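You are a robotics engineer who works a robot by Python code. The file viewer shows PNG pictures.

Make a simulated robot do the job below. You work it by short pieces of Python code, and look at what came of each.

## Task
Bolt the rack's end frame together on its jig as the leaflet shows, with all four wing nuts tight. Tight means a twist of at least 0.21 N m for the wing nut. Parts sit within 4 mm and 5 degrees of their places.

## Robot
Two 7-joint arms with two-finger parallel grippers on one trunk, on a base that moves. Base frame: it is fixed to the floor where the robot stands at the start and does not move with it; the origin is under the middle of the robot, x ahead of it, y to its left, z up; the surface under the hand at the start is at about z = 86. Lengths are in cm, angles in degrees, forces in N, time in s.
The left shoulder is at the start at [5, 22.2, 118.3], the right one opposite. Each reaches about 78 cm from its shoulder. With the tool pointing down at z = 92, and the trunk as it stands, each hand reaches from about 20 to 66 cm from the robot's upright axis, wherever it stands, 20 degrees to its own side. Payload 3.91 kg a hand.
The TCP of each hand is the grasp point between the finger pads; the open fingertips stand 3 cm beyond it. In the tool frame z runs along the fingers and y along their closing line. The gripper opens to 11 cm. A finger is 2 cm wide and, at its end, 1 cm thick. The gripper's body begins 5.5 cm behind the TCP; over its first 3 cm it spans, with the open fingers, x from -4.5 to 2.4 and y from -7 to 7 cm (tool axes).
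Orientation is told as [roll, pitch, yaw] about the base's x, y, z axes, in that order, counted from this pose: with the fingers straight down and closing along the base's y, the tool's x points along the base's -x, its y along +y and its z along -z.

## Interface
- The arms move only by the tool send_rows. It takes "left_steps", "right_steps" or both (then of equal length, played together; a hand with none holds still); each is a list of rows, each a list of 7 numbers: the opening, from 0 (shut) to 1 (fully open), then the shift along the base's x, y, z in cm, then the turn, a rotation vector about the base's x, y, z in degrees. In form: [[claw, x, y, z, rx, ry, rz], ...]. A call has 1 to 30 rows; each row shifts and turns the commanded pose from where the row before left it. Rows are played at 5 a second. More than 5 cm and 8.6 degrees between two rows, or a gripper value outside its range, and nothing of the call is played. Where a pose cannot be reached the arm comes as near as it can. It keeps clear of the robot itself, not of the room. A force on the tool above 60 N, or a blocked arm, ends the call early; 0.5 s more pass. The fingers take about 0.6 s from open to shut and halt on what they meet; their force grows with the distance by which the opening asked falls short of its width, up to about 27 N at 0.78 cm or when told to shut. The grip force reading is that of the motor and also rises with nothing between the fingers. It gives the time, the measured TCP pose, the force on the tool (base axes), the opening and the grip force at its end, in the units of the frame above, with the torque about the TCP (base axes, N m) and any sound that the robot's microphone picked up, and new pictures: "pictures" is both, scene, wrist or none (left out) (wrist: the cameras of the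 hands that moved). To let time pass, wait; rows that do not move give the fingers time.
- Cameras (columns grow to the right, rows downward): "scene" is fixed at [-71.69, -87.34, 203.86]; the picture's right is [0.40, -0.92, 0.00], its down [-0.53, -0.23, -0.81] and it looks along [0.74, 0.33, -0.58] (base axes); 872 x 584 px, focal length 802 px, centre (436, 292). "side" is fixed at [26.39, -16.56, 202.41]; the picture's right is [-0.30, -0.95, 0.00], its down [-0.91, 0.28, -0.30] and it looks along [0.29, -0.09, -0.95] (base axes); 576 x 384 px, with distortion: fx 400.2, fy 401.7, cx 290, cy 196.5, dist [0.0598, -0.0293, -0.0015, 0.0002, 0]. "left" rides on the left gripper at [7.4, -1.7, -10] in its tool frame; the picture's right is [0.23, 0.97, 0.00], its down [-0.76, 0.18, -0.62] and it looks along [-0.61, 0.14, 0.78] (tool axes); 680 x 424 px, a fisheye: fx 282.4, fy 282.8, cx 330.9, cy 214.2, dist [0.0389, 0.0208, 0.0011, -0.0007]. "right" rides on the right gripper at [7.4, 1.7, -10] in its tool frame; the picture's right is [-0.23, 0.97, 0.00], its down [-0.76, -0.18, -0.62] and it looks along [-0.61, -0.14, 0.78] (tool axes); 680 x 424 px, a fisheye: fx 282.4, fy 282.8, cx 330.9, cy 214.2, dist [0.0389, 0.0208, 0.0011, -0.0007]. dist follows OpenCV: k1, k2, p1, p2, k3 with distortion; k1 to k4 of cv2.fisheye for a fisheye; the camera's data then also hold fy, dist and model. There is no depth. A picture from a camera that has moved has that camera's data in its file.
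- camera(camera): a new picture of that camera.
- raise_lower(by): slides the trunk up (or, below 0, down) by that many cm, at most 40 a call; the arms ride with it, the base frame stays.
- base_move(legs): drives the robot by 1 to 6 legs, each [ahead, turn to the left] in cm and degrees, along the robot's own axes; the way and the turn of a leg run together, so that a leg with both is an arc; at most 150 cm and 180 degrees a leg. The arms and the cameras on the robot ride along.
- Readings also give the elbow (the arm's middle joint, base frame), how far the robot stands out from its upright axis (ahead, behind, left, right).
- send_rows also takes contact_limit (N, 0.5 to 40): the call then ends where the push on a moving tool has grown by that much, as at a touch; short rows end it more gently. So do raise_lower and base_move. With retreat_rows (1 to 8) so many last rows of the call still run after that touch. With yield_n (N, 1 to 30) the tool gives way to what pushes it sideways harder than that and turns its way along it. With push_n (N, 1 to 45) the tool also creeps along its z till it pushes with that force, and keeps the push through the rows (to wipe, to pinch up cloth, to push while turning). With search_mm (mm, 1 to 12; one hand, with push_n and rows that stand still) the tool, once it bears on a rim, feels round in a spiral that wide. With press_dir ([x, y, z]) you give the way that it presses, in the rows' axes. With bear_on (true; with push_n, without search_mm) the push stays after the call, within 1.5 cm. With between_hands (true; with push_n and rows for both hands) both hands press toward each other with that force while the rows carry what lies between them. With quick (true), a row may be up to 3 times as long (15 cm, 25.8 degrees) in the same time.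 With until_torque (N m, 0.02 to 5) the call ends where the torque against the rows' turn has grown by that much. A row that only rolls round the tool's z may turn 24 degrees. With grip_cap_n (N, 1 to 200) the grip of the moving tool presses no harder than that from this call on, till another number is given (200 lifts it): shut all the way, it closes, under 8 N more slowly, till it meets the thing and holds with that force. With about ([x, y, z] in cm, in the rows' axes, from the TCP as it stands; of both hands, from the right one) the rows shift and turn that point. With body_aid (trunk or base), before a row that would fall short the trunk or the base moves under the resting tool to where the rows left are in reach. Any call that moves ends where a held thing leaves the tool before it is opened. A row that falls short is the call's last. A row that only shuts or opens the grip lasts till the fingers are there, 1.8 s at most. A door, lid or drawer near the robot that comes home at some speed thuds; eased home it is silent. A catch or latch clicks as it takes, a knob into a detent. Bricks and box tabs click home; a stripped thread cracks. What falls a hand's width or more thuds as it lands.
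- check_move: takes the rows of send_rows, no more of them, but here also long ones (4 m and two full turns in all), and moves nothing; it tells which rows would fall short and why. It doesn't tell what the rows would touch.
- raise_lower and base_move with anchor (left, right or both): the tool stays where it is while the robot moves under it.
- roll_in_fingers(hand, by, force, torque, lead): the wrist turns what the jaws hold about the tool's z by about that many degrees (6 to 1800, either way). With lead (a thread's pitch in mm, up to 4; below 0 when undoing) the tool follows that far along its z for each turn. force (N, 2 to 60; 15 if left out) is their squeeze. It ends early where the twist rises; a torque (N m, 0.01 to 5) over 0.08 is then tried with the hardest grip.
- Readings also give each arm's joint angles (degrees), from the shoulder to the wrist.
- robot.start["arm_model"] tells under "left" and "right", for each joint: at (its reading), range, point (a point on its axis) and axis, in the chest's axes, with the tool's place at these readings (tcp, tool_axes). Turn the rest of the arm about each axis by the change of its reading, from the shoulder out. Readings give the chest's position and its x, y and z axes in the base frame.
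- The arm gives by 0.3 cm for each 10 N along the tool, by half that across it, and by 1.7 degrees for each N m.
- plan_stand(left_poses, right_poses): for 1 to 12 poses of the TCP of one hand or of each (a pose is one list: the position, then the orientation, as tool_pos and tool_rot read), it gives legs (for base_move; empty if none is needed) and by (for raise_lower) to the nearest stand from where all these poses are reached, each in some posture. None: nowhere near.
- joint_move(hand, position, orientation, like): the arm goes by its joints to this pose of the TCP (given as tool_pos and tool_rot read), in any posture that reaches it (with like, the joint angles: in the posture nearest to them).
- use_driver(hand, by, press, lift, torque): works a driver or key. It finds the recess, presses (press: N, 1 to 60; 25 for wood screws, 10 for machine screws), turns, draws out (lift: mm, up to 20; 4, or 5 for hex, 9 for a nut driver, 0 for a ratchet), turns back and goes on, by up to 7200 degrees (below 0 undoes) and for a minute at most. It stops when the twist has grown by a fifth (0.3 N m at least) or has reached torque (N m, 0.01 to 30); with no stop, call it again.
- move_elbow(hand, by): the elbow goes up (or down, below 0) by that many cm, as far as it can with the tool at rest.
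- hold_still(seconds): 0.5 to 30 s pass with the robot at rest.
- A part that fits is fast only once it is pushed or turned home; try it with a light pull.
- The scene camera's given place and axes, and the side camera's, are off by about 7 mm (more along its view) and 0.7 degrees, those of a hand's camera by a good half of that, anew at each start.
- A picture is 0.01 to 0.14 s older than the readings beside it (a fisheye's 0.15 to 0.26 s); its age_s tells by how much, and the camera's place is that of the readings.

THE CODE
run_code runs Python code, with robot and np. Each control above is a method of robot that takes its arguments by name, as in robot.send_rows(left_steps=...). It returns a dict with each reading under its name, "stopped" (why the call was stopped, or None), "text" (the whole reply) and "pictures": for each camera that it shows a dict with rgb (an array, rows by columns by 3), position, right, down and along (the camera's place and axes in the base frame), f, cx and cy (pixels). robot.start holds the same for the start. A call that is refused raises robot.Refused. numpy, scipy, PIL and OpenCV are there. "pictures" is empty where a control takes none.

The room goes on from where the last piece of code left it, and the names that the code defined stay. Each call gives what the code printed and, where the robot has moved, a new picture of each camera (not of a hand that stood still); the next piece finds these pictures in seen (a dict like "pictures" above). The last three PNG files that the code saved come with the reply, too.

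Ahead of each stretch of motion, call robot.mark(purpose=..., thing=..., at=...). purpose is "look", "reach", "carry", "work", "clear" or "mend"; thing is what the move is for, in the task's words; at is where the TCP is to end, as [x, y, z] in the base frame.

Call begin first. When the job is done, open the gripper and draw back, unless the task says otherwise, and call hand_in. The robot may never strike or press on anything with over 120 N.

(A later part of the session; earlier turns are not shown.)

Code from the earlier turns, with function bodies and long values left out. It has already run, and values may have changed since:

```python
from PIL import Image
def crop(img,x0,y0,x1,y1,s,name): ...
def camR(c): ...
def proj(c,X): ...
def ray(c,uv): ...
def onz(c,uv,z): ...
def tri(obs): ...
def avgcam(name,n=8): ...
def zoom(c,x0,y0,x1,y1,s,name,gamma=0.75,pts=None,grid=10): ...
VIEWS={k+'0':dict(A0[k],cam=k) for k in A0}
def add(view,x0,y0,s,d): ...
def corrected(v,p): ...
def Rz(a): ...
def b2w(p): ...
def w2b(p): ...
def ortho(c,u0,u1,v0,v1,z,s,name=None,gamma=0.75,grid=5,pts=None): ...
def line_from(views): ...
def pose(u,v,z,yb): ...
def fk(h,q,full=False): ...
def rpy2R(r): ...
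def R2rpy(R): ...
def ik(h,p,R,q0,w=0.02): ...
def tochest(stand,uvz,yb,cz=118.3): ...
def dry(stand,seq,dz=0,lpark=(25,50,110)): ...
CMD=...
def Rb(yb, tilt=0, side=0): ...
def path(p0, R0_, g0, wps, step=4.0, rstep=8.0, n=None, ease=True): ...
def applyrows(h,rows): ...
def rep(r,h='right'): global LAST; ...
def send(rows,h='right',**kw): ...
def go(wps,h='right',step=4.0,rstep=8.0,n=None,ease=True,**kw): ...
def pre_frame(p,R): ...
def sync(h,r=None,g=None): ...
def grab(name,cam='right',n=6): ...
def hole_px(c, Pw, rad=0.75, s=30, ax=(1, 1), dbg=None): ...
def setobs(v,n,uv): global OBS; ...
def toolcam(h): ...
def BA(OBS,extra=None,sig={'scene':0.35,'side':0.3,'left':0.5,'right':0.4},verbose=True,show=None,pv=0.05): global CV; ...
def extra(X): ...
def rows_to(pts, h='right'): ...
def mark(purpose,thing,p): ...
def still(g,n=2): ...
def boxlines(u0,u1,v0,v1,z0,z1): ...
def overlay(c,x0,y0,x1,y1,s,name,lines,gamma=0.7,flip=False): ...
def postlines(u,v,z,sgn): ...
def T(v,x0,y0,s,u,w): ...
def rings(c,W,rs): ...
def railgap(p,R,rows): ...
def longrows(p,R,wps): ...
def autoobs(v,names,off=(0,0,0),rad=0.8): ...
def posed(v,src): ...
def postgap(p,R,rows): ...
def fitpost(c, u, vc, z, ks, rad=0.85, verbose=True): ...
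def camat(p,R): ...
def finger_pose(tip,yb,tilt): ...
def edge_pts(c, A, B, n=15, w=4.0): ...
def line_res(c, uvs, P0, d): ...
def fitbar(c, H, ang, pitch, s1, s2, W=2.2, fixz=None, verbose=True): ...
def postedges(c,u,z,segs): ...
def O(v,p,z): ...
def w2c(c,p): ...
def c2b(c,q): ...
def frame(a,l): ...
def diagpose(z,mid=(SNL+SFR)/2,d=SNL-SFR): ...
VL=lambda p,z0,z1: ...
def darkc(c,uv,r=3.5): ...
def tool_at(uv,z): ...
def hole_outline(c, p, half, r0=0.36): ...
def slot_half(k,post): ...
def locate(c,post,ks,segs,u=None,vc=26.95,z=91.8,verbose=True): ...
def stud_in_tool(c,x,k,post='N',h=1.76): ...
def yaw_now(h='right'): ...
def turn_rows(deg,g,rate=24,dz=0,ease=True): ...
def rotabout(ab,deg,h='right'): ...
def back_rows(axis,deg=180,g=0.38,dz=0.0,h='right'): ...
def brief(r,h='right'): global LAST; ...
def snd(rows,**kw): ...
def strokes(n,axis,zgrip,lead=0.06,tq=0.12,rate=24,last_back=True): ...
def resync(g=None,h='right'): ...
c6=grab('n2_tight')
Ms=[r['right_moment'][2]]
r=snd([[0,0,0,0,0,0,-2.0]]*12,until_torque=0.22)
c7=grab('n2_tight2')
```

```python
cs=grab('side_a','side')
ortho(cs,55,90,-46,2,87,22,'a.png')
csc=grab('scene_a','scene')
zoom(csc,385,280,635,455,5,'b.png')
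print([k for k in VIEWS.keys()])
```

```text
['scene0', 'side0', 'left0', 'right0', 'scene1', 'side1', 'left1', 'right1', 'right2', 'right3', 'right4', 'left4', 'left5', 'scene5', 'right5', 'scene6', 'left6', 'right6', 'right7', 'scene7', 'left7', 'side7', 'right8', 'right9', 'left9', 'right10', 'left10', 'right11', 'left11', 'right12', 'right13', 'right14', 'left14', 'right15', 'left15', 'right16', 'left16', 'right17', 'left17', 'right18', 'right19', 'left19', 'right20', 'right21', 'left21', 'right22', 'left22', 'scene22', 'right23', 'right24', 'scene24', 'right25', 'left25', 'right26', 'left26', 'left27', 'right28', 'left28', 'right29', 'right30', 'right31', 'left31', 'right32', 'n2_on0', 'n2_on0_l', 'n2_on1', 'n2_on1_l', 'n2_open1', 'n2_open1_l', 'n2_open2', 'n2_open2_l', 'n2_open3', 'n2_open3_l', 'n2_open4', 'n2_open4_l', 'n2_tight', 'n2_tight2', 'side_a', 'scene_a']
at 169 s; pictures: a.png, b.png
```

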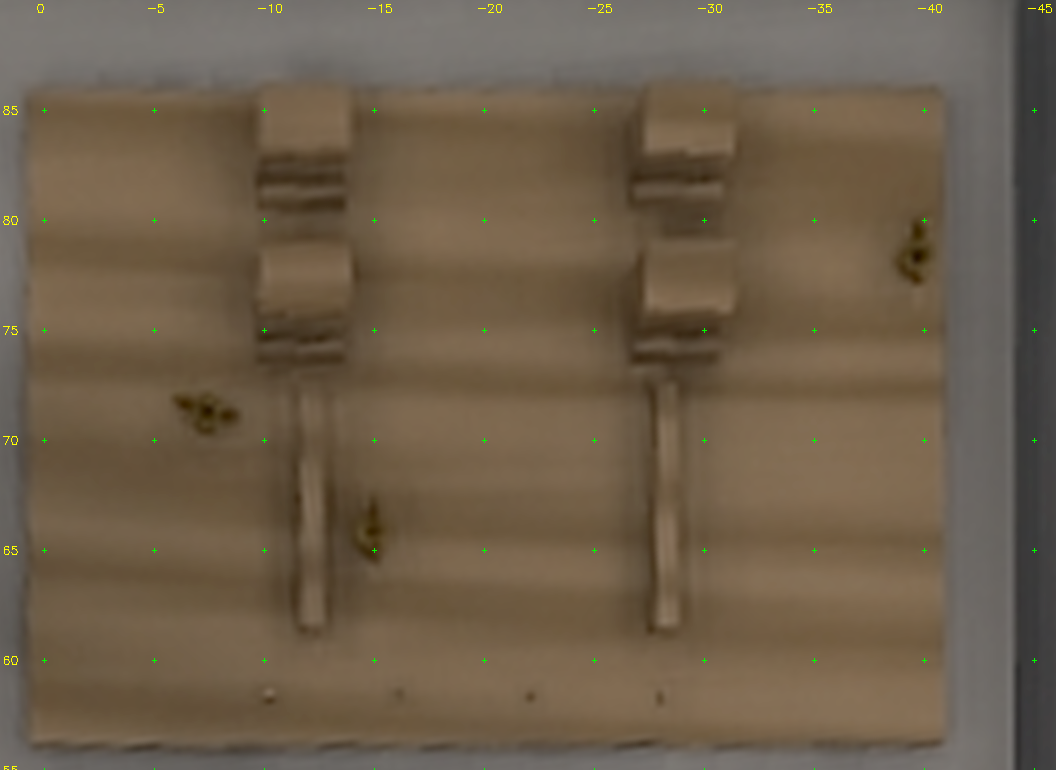

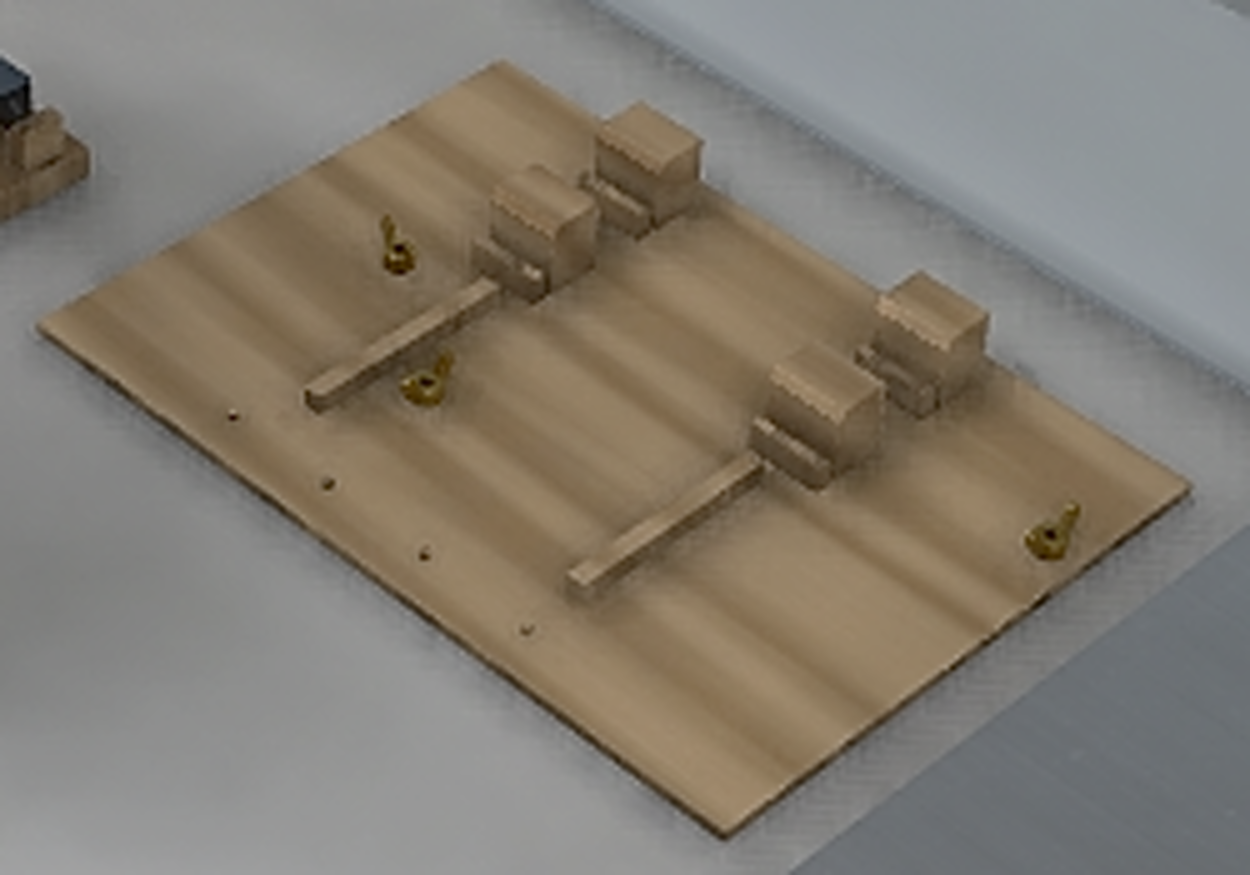

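```python
p0=w2b(CMD['right'][0]); R1=Rb(-109.6)
pN1=np.array([71.05,-7.43,89.92])
wps=[(p0+[0,0,2.6],CMD['right'][1],0.3),(p0+[3.0,-5,4.2],Rb(-203),0.3),([64,3,99],Rb(-125),0.23),(pN1+[-0.3,0.5,5.0],R1,0.23),(pN1+[0,0,2.3],R1,0.23)]
ck=robot.check_move(right_steps=longrows(CMD['right'][0],CMD['right'][1],wps)); print(ck['text'][:400])
mark('clear','first wing nut',p0+[0,0,2.6])
r=snd([[0.3,0,0,0,0,0,0]])
mark('reach','second wing nut',pN1)
r=go(wps,step=4.5,pictures='none')
r=robot.hold_still(seconds=0.5); rep(r)
c=grab('n1_hover')
zoom(c,270,90,400,210,7,'a.png')
cl=grab('n1_hover_l','left')
zoom(cl,225,110,440,250,5,'b.png')
```

```text
every row is in reach
t 169.5 None [41.59 39.33 95.64] [ -0.3  -0.2 148. ] F [-0.5  0.1  0.2] M [-0.02 -0.01  0.03] w 3.32 j7 144.7 snd []
t 173.5 stopped: None | bench [71.17 -7.48 92.25] rpy [  -0.3    0.1 -109.4] cmd [71.05 -7.43 92.22] [   0.     0.  -109.6]
   F [-1.4 -0.7 -0.1] M [ 0.02  0.04 -0.01] w 2.56 gf 0.1 q [79.1, 69.2, -89.6, 99.5, -95.3, 81.0, -15.0] elb [ 53. -30. 116.] chest [18.71, 0.21, 118.4]
    ["right joints allow a turn about the tool's z of: [180.0, -150.0]", 'stops so far: 1']
t 174.0 stopped: None | bench [71.16 -7.48 92.26] rpy [  -0.3    0.1 -109.4] cmd [71.05 -7.43 92.22] [   0.     0.  -109.6]
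   F [ 0.7  1.  -0.1] M [-0.02  0.01  0.01] w 2.56 gf 0.0 q [79.1, 69.2, -89.6, 99.5, -95.3, 81.1, -14.9] elb [ 53. -30. 116.] chest [18.71, 0.21, 118.4]
    ['stops so far: 1']
n1_hover cam in tool(read) [ 7.46  1.64 -9.87] (cmd) [ 7.43  1.79 -9.91]
n1_hover_l cam in tool(read) [  7.52  -1.82 -10.01] (cmd) [  7.52  -1.82 -10.01]
at 174 s; pictures: scene, right, side, a.png, b.png
```

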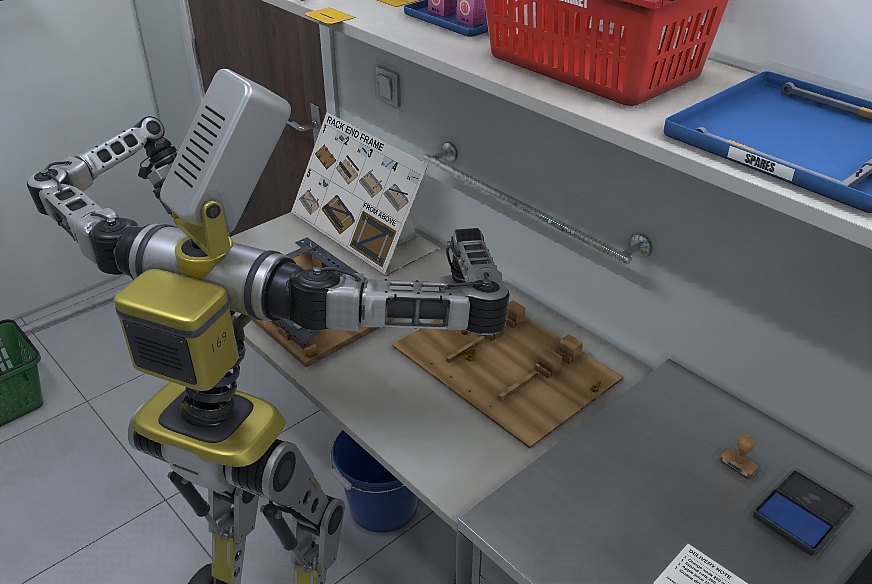

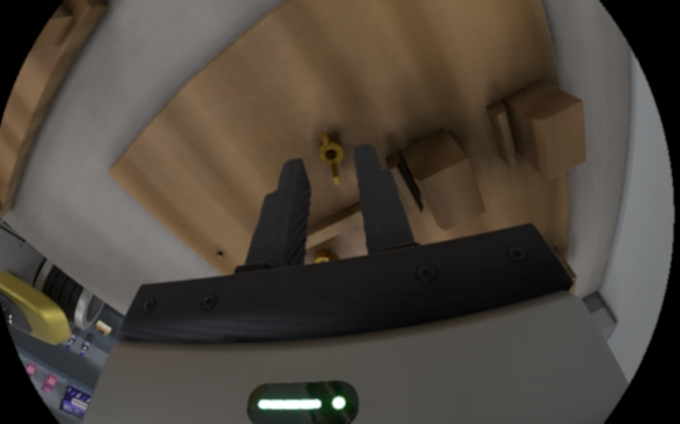

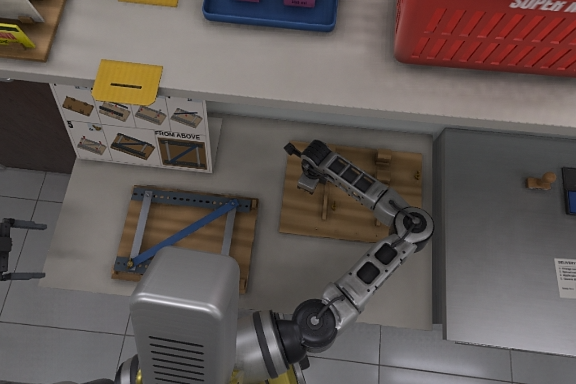

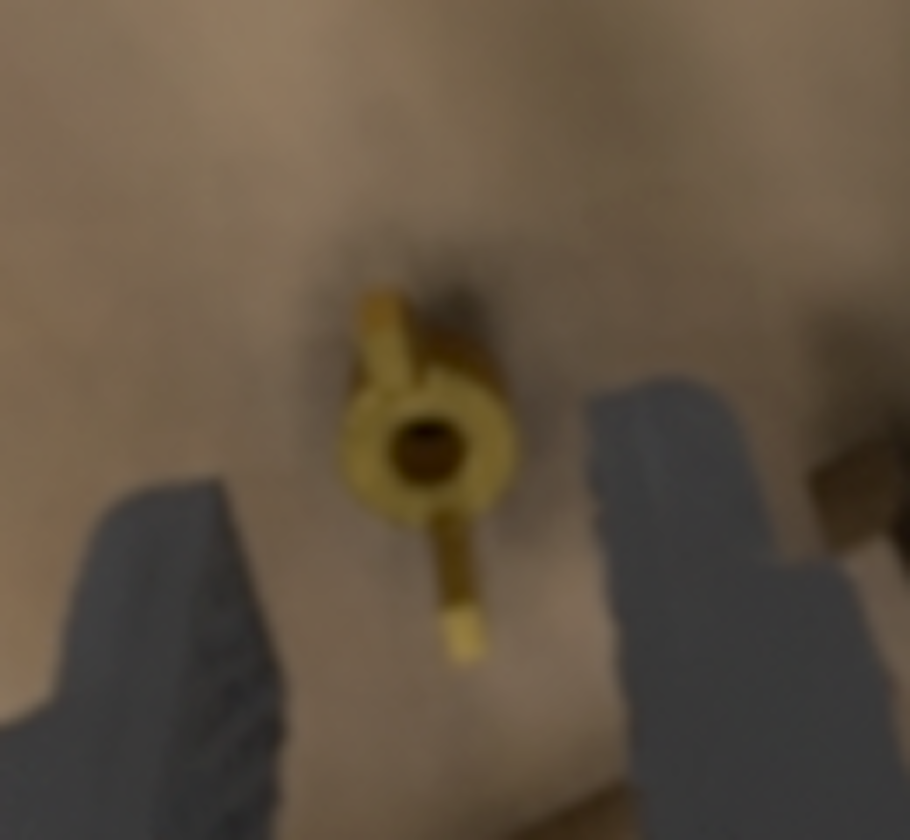

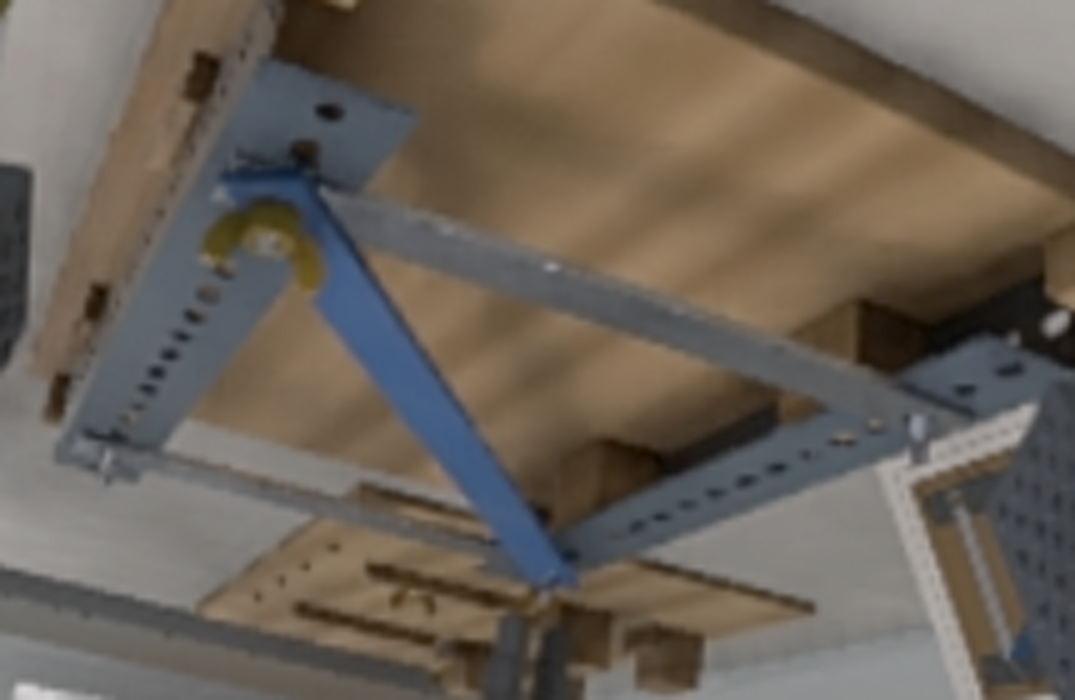

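```python
t=tool_at((331.1,154.4),4.72); print(t, 'bench shift', w2b(CMD['right'][1]@np.array([t[0],t[1],0])))
cl=grab('n1_hover_l','left',n=12)
zoom(cl,255,132,305,182,18,'b.png',gamma=0.6)
```

```text
[-0.04659202 -0.01372681  4.72      ] bench shift [-0.02856081 -0.03928768 -0.        ]
n1_hover_l cam in tool(read) [  7.52  -1.82 -10.01] (cmd) [  7.52  -1.82 -10.01]
at 174 s; pictures: b.png
```

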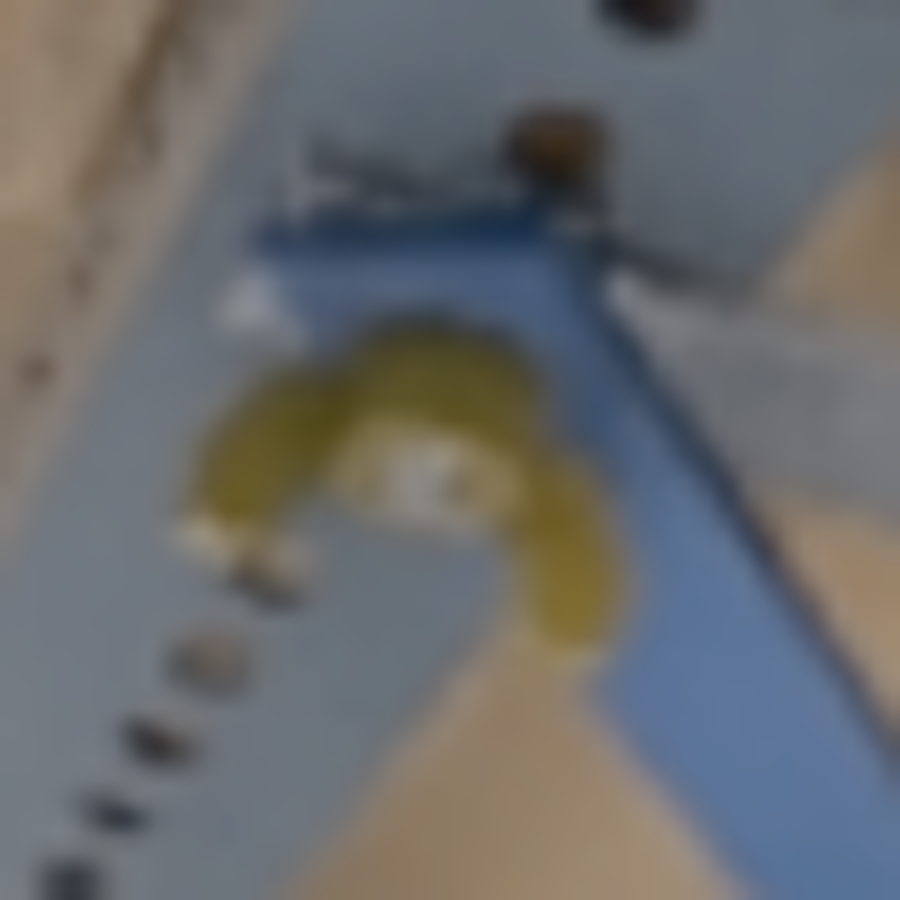

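```python
pN1=np.array([71.02,-7.47,89.9])
r=go([(pN1,R1,0.23)],step=1.2,contact_limit=5,pictures='none')
assert not r['stopped']
r=snd([[0,0,0,0,0,0,0]])
assert 1.25<r['right_grip_width']<1.5
RS=Rb(40); pS=np.array([61.6,14.45,97.15])
wps=[(pN1+[0,0,2.0],R1,0),(pN1+[-1.5,2.5,7.5],Rb(-85),0),([63.5,9,99.6],Rb(-10),0),(pS+[0,0,1.5],Rb(32),0),(pS,RS,0)]
ck=robot.check_move(right_steps=longrows(CMD['right'][0],CMD['right'][1],wps+[(pS+[0,0,-1],Rb(-60),0),(pS+[0,0,-1.4],Rb(-160),0),(pS+[0,0,-1.5],Rb(-240),0)])); print(ck['text'][:400])
assert ck['text'].startswith('every')
mark('carry','second wing nut',pS+[0,0,-0.95])
r=go(wps,step=4.0,pictures='none')
r=robot.hold_still(seconds=0.5); rep(r)
c=grab('n1_FR')
zoom(c,270,100,400,220,7,'a.png')
Image.fromarray(c['rgb'].astype(np.uint8)).resize((1360,848)).save('c.png')
```

```text
t 175.4 stopped: None | bench [71.1  -7.55 90.01] rpy [  -0.3    0.  -109.4] cmd [71.02 -7.47 89.9 ] [   0.     0.  -109.6]
   F [-0.6 -0.1  0.5] M [ 0.01  0.01 -0.06] w 2.56 gf 0.0 q [76.5, 68.5, -90.5, 98.4, -96.8, 77.9, -15.0] elb [ 54. -30. 115.] chest [18.71, 0.21, 118.4]
    ["right joints allow a turn about the tool's z of: [180.0, -150.0]", 'stops so far: 1']
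t 176.0 None [71.09 -7.57 90.01] [  -0.3    0.  -109.4] F [-0.1 -0.6 -0.6] M [ 0.   -0.03  0.04] w 1.41 j7 -15.0 snd []
every row is in reach
t 180.7 stopped: None | bench [61.68 14.37 97.12] rpy [ 0.3  0.  39.9] cmd [61.6  14.45 97.15] [ 0.  0. 40.]
   F [ 0.6 -0.2  0.4] M [-0.    0.03  0.03] w 1.41 gf 27.2 q [86.6, 36.7, -89.3, 103.5, -92.9, 89.1, -128.4] elb [ 60. -15. 116.] chest [18.56, 0.2, 118.1]
    ["right joints allow a turn about the tool's z of: [300.0, -40.0]", 'stops so far: 1']
t 181.2 stopped: None | bench [61.69 14.36 97.15] rpy [ 0.4  0.  39.9] cmd [61.6  14.45 97.15] [ 0.  0. 40.]
   F [ 0.1 -0.7 -0.4] M [0.01 0.07 0.02] w 1.41 gf 26.6 q [86.6, 36.7, -89.3, 103.4, -92.8, 89.2, -128.5] elb [ 60. -15. 116.] chest [18.56, 0.2, 118.1]
    ['stops so far: 1']
n1_FR cam in tool(read) [  7.35   1.9  -10.  ] (cmd) [  7.34   1.71 -10.01]
at 181 s; pictures: scene, right, side, a.png, c.png
```

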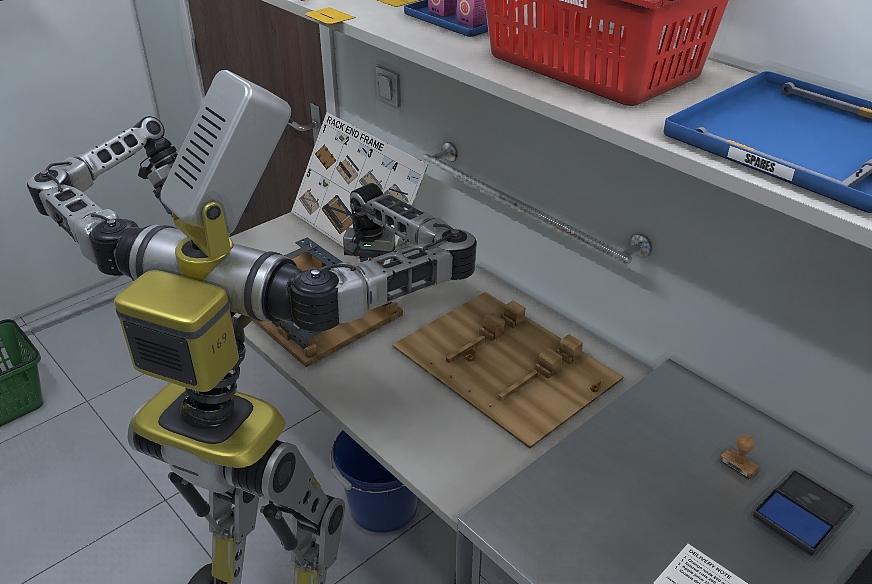

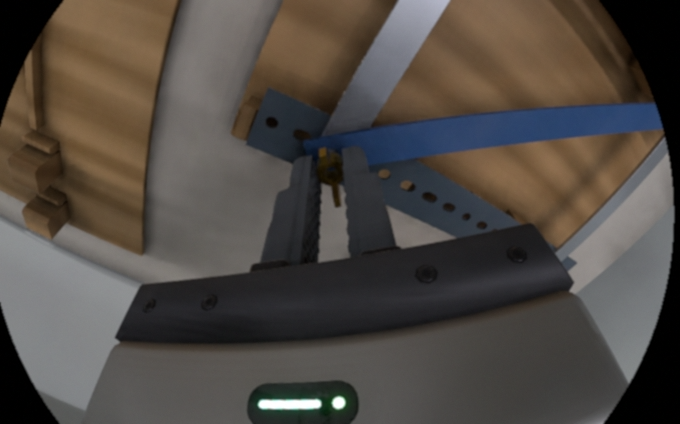

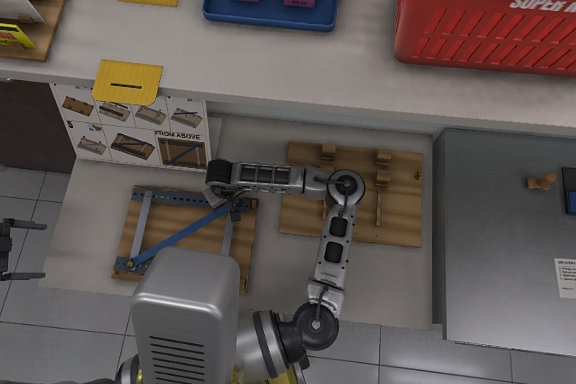

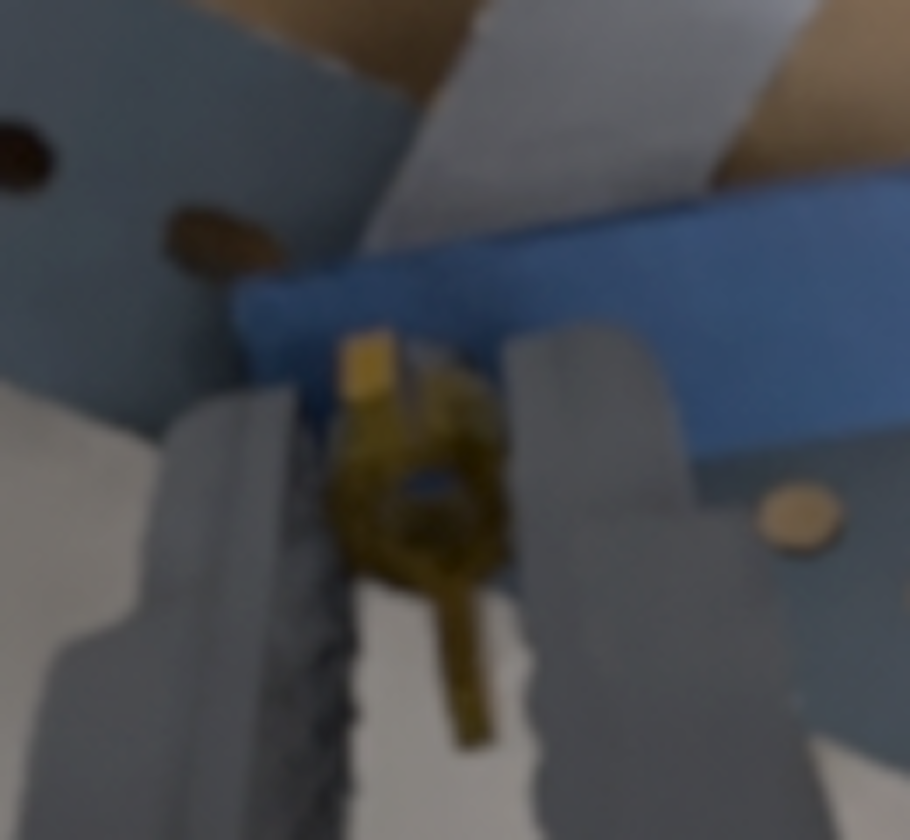

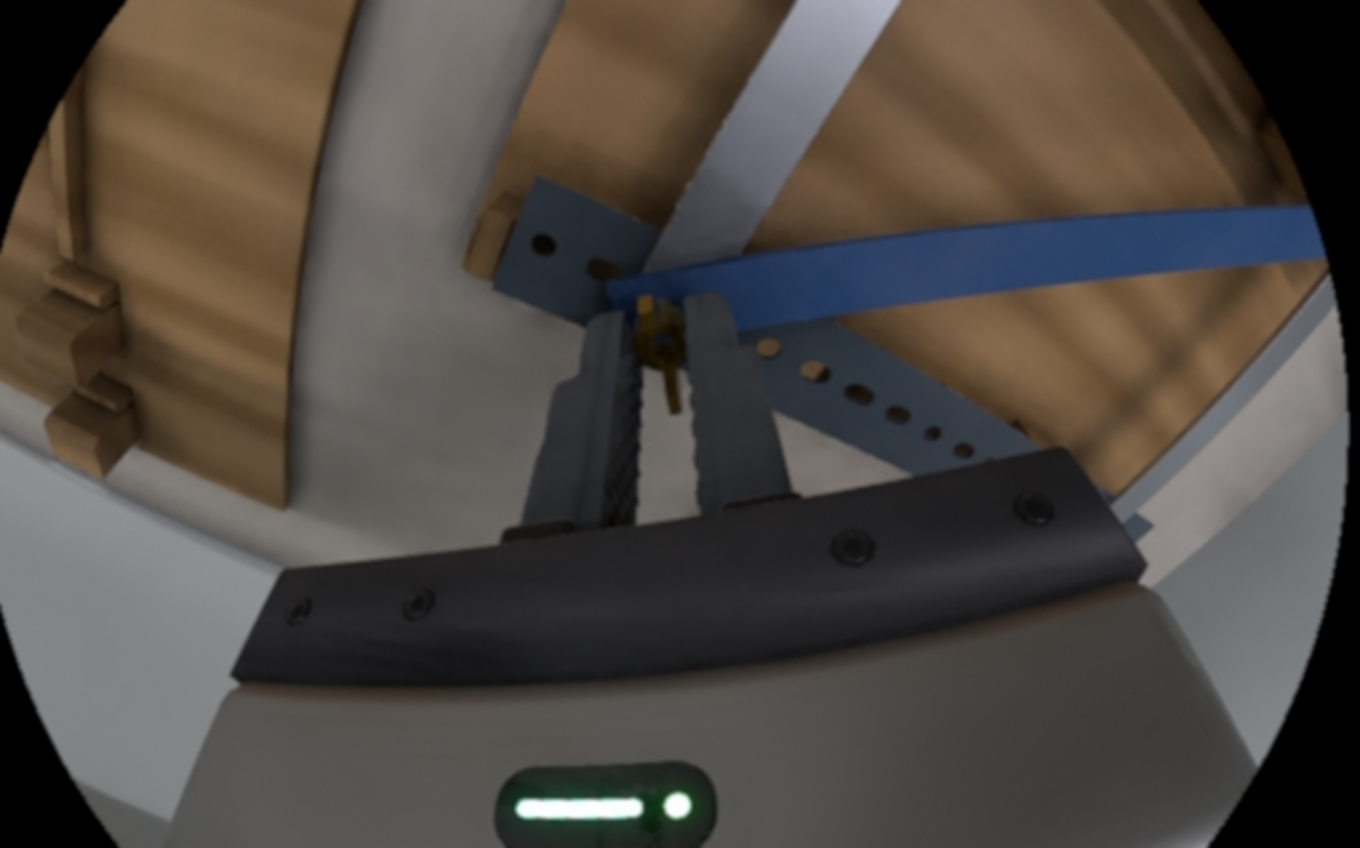

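```python
ortho(c,55,68,8,32,91.8,40,'a.png',gamma=0.6,grid=2)
x=locate(c,'F',[15,11,10,9,8,7,6],[[(10.2,12.6),(22.5,30)],[(10.2,11.8),(18.5,22.5)]],u=61.6,vc=26.85)
s,p=stud_in_tool(c,x,13,'F'); print(s,p)
print('nut',tool_at((330.1,171.7),2.46))
zoom(c,270,100,400,220,7,'b.png',gamma=0.5,pts=proj(c,b2w(np.array([p,p-[0,0,1.1]]))))
```

```text
post [61.66 26.87 91.85  0.07  0.  ] v res [ 0.01 -0.   -0.02  0.01  0.    0.   -0.  ] u res [-0.07 -0.07 -0.06 -0.05 -0.05 -0.04 -0.04] edge rms 0.24
[0.02915969 0.00375823 3.53582156] [61.58744497 14.48358809 93.60589514]
nut [ 0.11329721 -0.02839336  2.46      ]
at 181 s; pictures: a.png, b.png
```

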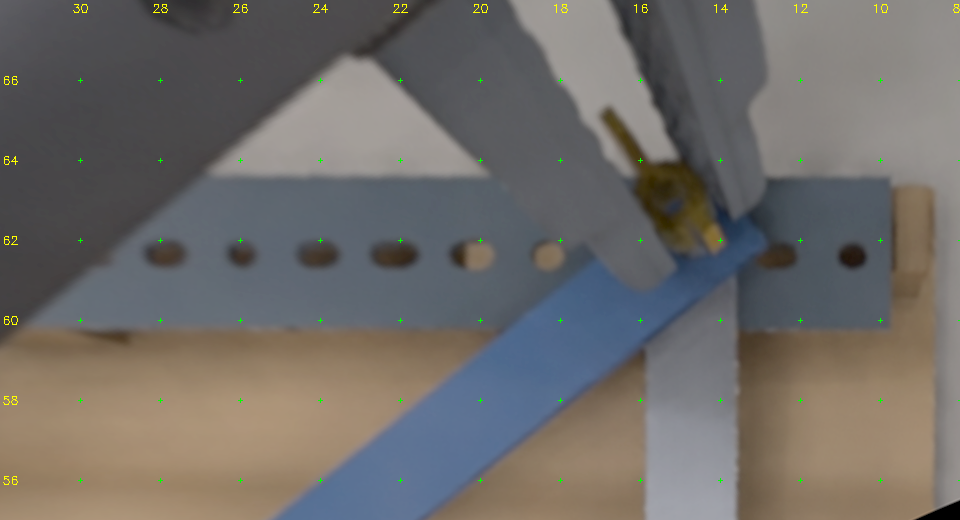

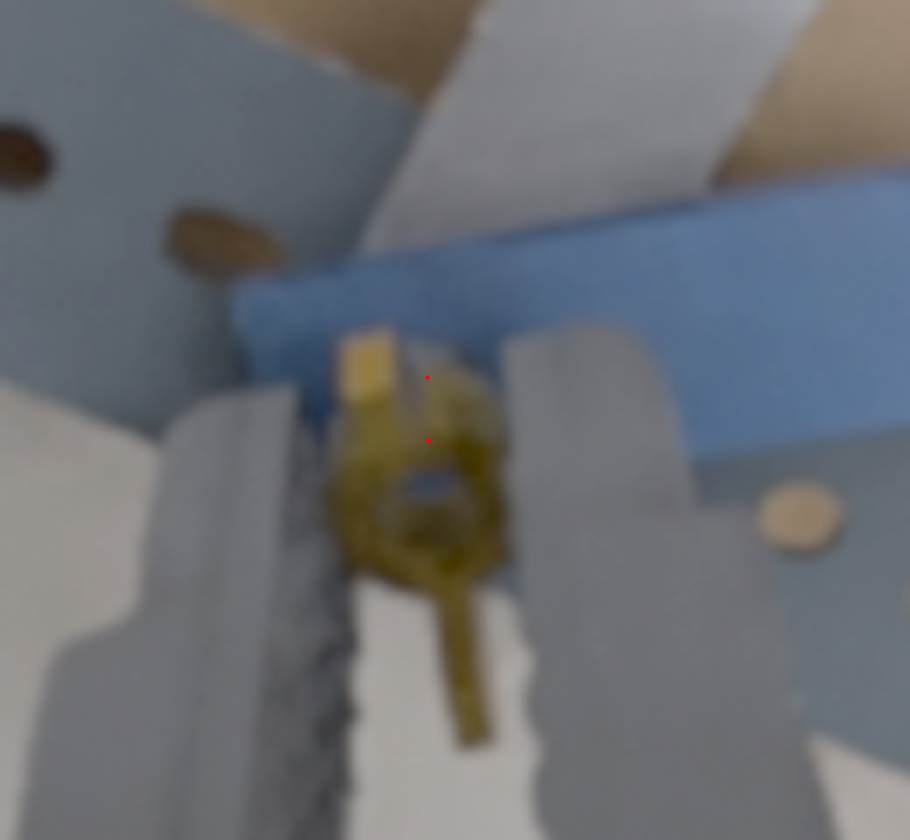

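```python
p0=w2b(CMD['right'][0]); d=w2b(RS@np.array([-0.06,-0.005,0]))
pts=[(p0+d+[0,0,-0.15],RS,0)]+[(p0+d+[0,0,-0.15-0.16*i],RS,0) for i in range(1,8)]
r=send(rows_to(pts),contact_limit=3,pictures='none')
r=robot.hold_still(seconds=0.5); rep(r)
c=grab('n1_FR1')
zoom(c,270,110,400,230,7,'a.png',gamma=0.6)
x=locate(c,'F',[15,11,10,9,8,7],[[(10.2,12.6),(22.5,29)],[(10.2,11.8),(18.5,22.5)]],u=61.6,vc=26.85)
s,p=stud_in_tool(c,x,13,'F'); print(s,p)
```

```text
t 183.2 stopped: stopped in row 7 (right hand): the force on the tool changed by as much as was asked; the commanded pose now lies on the row's line, as far along as the tool got | bench [61.69 14.36 96.21] rpy [ 0.3  0.  39.9] cmd [61.65 14.48 95.88] [ 0.  0. 40.]
   F [-0.1 -0.9  0.6] M [-0.01  0.02 -0.02] w 1.41 gf 27.0 q [85.6, 36.6, -89.8, 103.0, -93.8, 88.3, -128.7] elb [ 60. -14. 116.] chest [18.55, 0.2, 118.1]
    ["right joints allow a turn about the tool's z of: [300.0, -40.0]", 'stops so far: 1', "stopped in row 7 (right hand): the force on the tool changed by as much as was asked; the commanded pose now lies on the row's line, as far along as the tool got"]
t 183.7 stopped: None | bench [61.69 14.36 96.21] rpy [ 0.3  0.  39.9] cmd [61.65 14.48 95.88] [ 0.  0. 40.]
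   F [-0.7 -0.7 -0.6] M [ 0.01 -0.01  0.  ] w 1.41 gf 27.1 q [85.6, 36.6, -89.8, 103.0, -93.8, 88.3, -128.7] elb [ 60. -14. 116.] chest [18.55, 0.2, 118.1]
    ['stops so far: 1']
n1_FR1 cam in tool(read) [  7.28   1.74 -10.02] (cmd) [  7.32   1.58 -10.36]
post [61.72 26.78 91.89  0.07 -0.04] v res [ 0.01  0.01 -0.02  0.    0.   -0.01] u res [-0.03  0.01 -0.03 -0.02 -0.03 -0.02] edge rms 0.14
[0.14174462 0.04087274 2.58196956] [61.65010097 14.40086351 93.65817672]
at 184 s; pictures: scene, right, side, a.png
```

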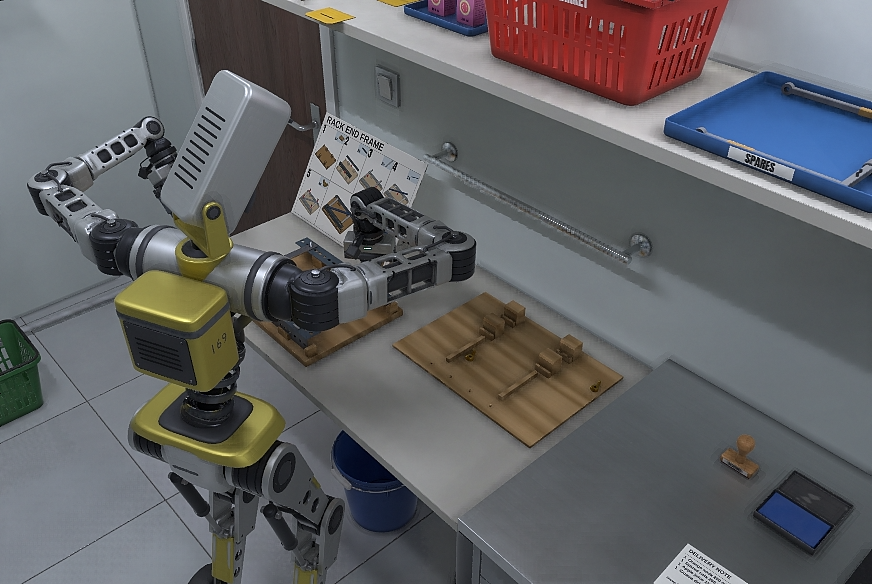

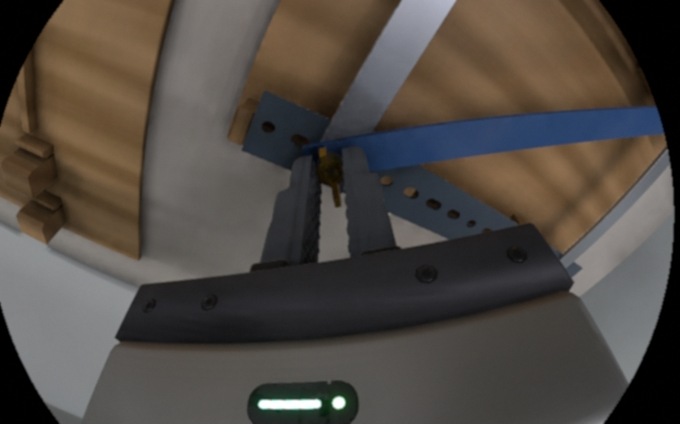

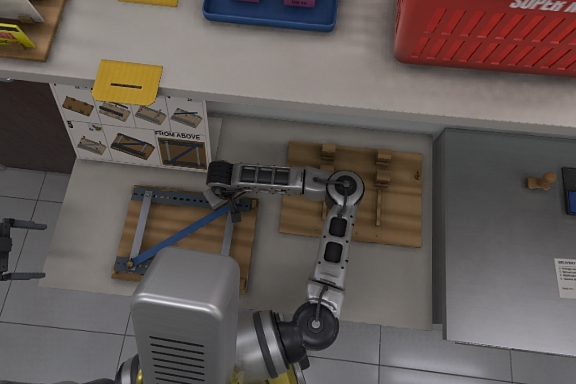

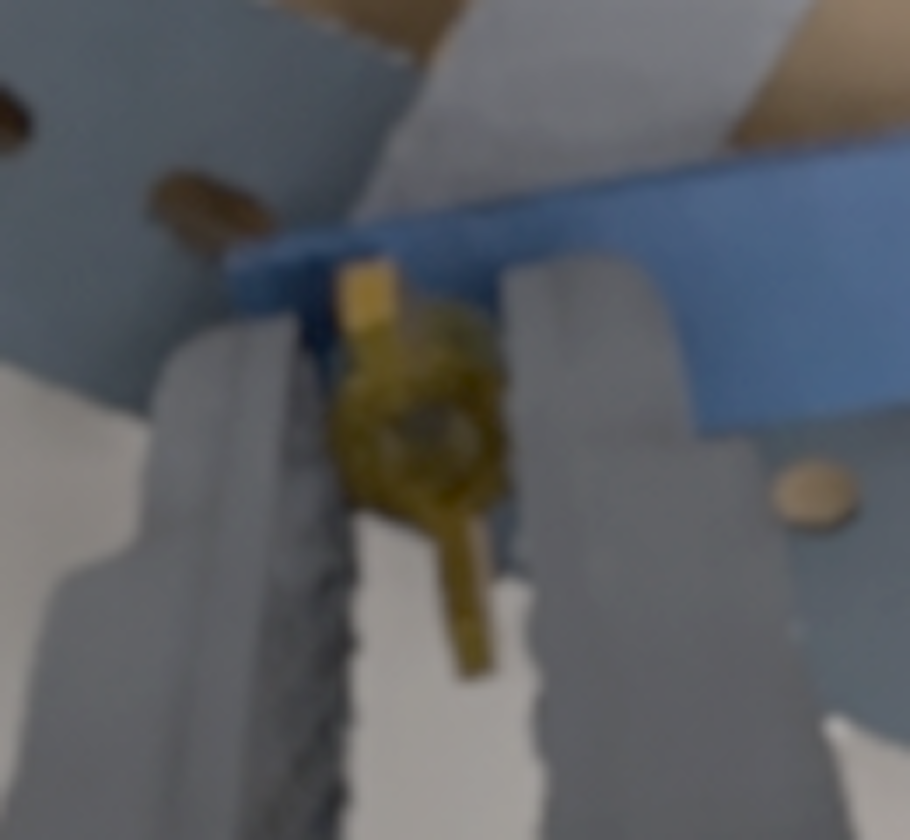

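```python
CMD['right'][0][2]=96.22
mark('work','second wing nut',[61.6,14.42,95.68])
def first_stroke(off,deg,push=4):
    ab=CMD['right'][1]@np.array([off[0],off[1],0]); axis=w2b(CMD['right'][0]+ab)[:2]
    r=snd(turn_rows(-deg,0,rate=20),about=[float(ab[0]),float(ab[1]),0.0],push_n=push,until_torque=0.15)
    rotabout(ab,-deg)
    CMD['right'][0][2]=r['right_tool_pos'][2]-0.05*r['right_wrist_force'][2]
    return r,axis
r,AX=first_stroke((0.11,0.02),280); print(AX)
assert not r['stopped']
r=snd(back_rows(AX,dz=95.85-CMD['right'][0][2]))
r=robot.hold_still(seconds=0.5); rep(r)
c=grab('n1_open1')
zoom(c,270,110,400,230,7,'a.png',gamma=0.6)
```

```text
t 187.2 None [61.54 14.42 96.12] [ -0.4   0.1 120.2] F [-0.3  0.3  3.1] M [-0.04  0.08  0.02] w 1.41 j7 150.5 snd []
[61.55205596 14.42935129]
t 189.9 None [61.62 14.4  95.74] [  0.1   0.  -59.4] F [-0.3 -0.1  0.3] M [ 0.03 -0.01  0.  ] w 4.2 j7 -29.3 snd []
t 190.4 stopped: None | bench [61.63 14.4  95.75] rpy [  0.1   0.  -59.8] cmd [61.55 14.43 95.85] [  0.   0. -60.]
   F [ 0.5 -0.6  0.5] M [ 0.01 -0.01  0.03] w 4.2 gf 0.1 q [81.0, 36.3, -85.1, 103.1, -97.2, 91.2, -29.1] elb [ 60. -14. 114.] chest [18.74, 0.23, 118.23]
    ['stops so far: 1']
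n1_open1 cam in tool(read) [  7.46   1.75 -10.14] (cmd) [  7.41   1.75 -10.04]
at 190 s; pictures: scene, right, side, a.png
```

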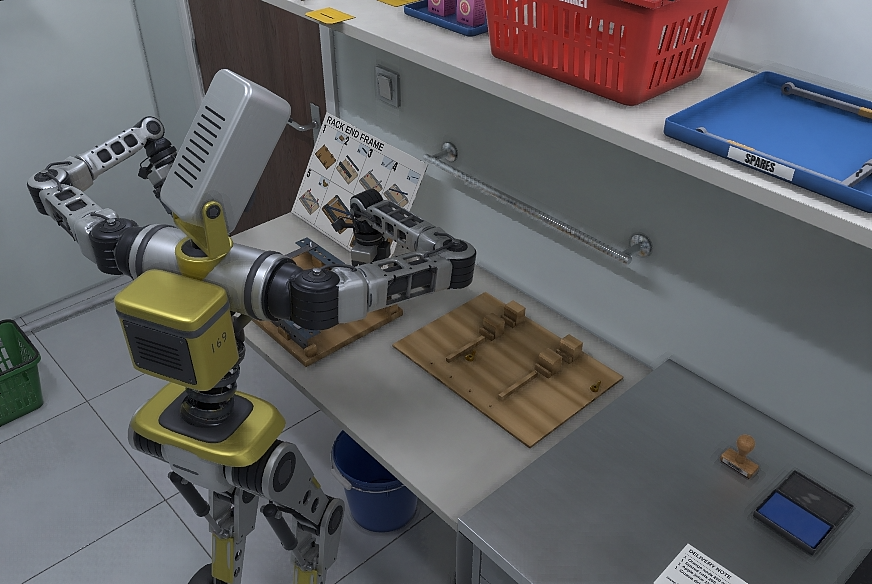

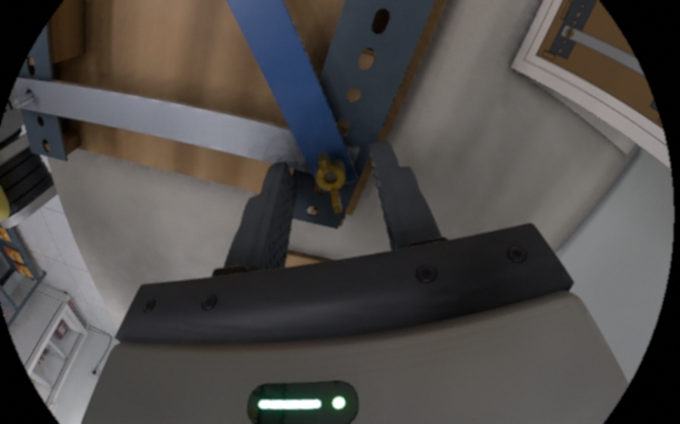

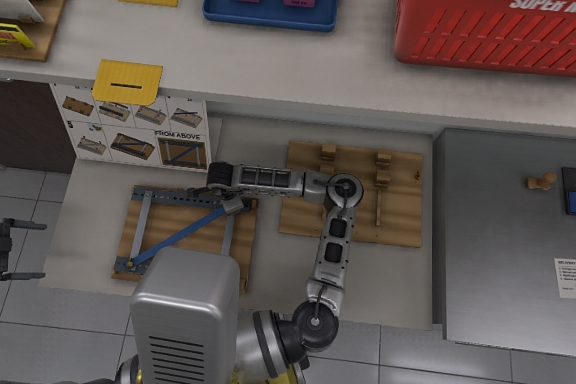

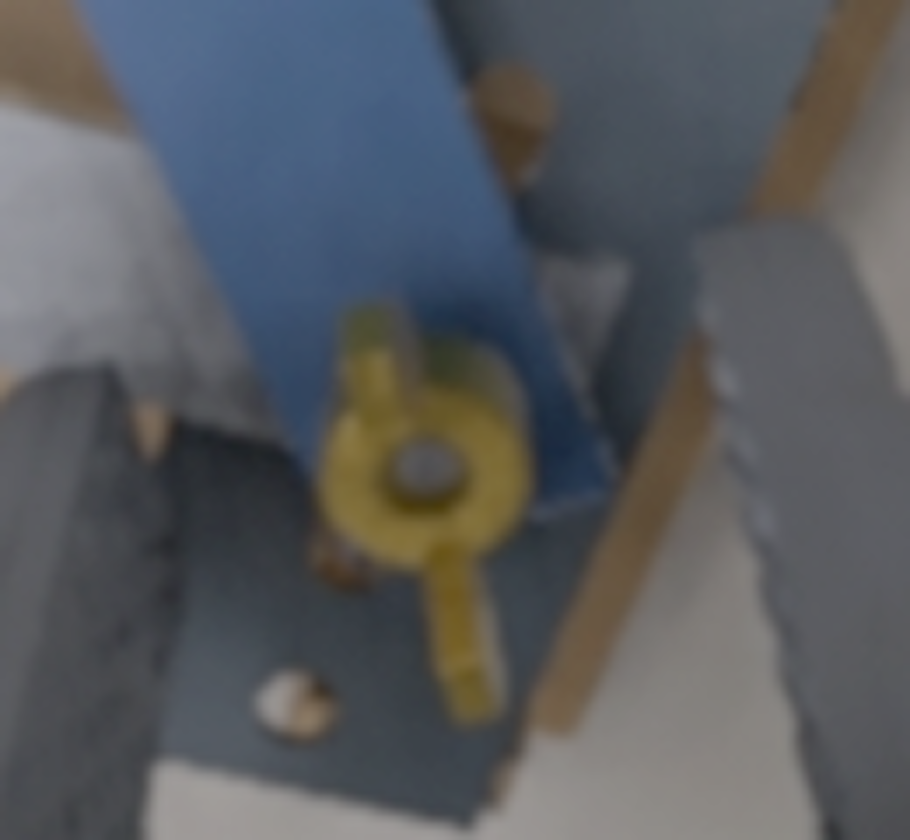

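```python
print(tool_at((330.9,177.7),2.02))
CMD['right'][0][2]=95.78
r=strokes(1,AX,95.75,lead=0.1,tq=0.1)
if not r['stopped']: r=strokes(2,AX,95.74,lead=0.05,tq=0.1)
c=grab('n1_open2')
zoom(c,270,110,400,230,7,'a.png',gamma=0.6)
```

```text
[ 0.01753729 -0.00864962  2.02      ]
t 192.8 None [61.6  14.39 95.69] [  0.2  -0.2 120.2] F [-1.5  0.4 -0.4] M [-0.03  0.03  0.05] w 1.4 j7 150.0 snd []
t 195.5 None [61.63 14.33 95.93] [  0.1  -0.2 -59.6] F [ 0.2 -0.2  0.9] M [ 0.    0.   -0.01] w 4.22 j7 -28.8 snd []
t 197.9 None [61.64 14.36 95.89] [ -0.1   0.3 120. ] F [-1.2  1.1  0.1] M [0.02 0.06 0.04] w 1.38 j7 150.7 snd []
t 200.6 None [61.64 14.32 95.77] [  0.2   0.  -59.8] F [0.5 0.8 0.4] M [-0.01  0.01  0.03] w 4.17 j7 -28.9 snd []
t 203.2 None [61.71 14.37 95.67] [  0.2  -0.1 120. ] F [0.2 0.2 3. ] M [-0.01  0.06  0.01] w 1.4 j7 150.3 snd []
t 205.9 None [61.7  14.34 95.72] [  0.    0.  -59.8] F [-0.4 -0.1  0.5] M [0.01 0.03 0.  ] w 4.2 j7 -28.9 snd []
n1_open2 cam in tool(read) [  7.59   1.66 -10.11] (cmd) [  7.44   1.72 -10.09]
at 206 s; pictures: scene, side, a.png
```

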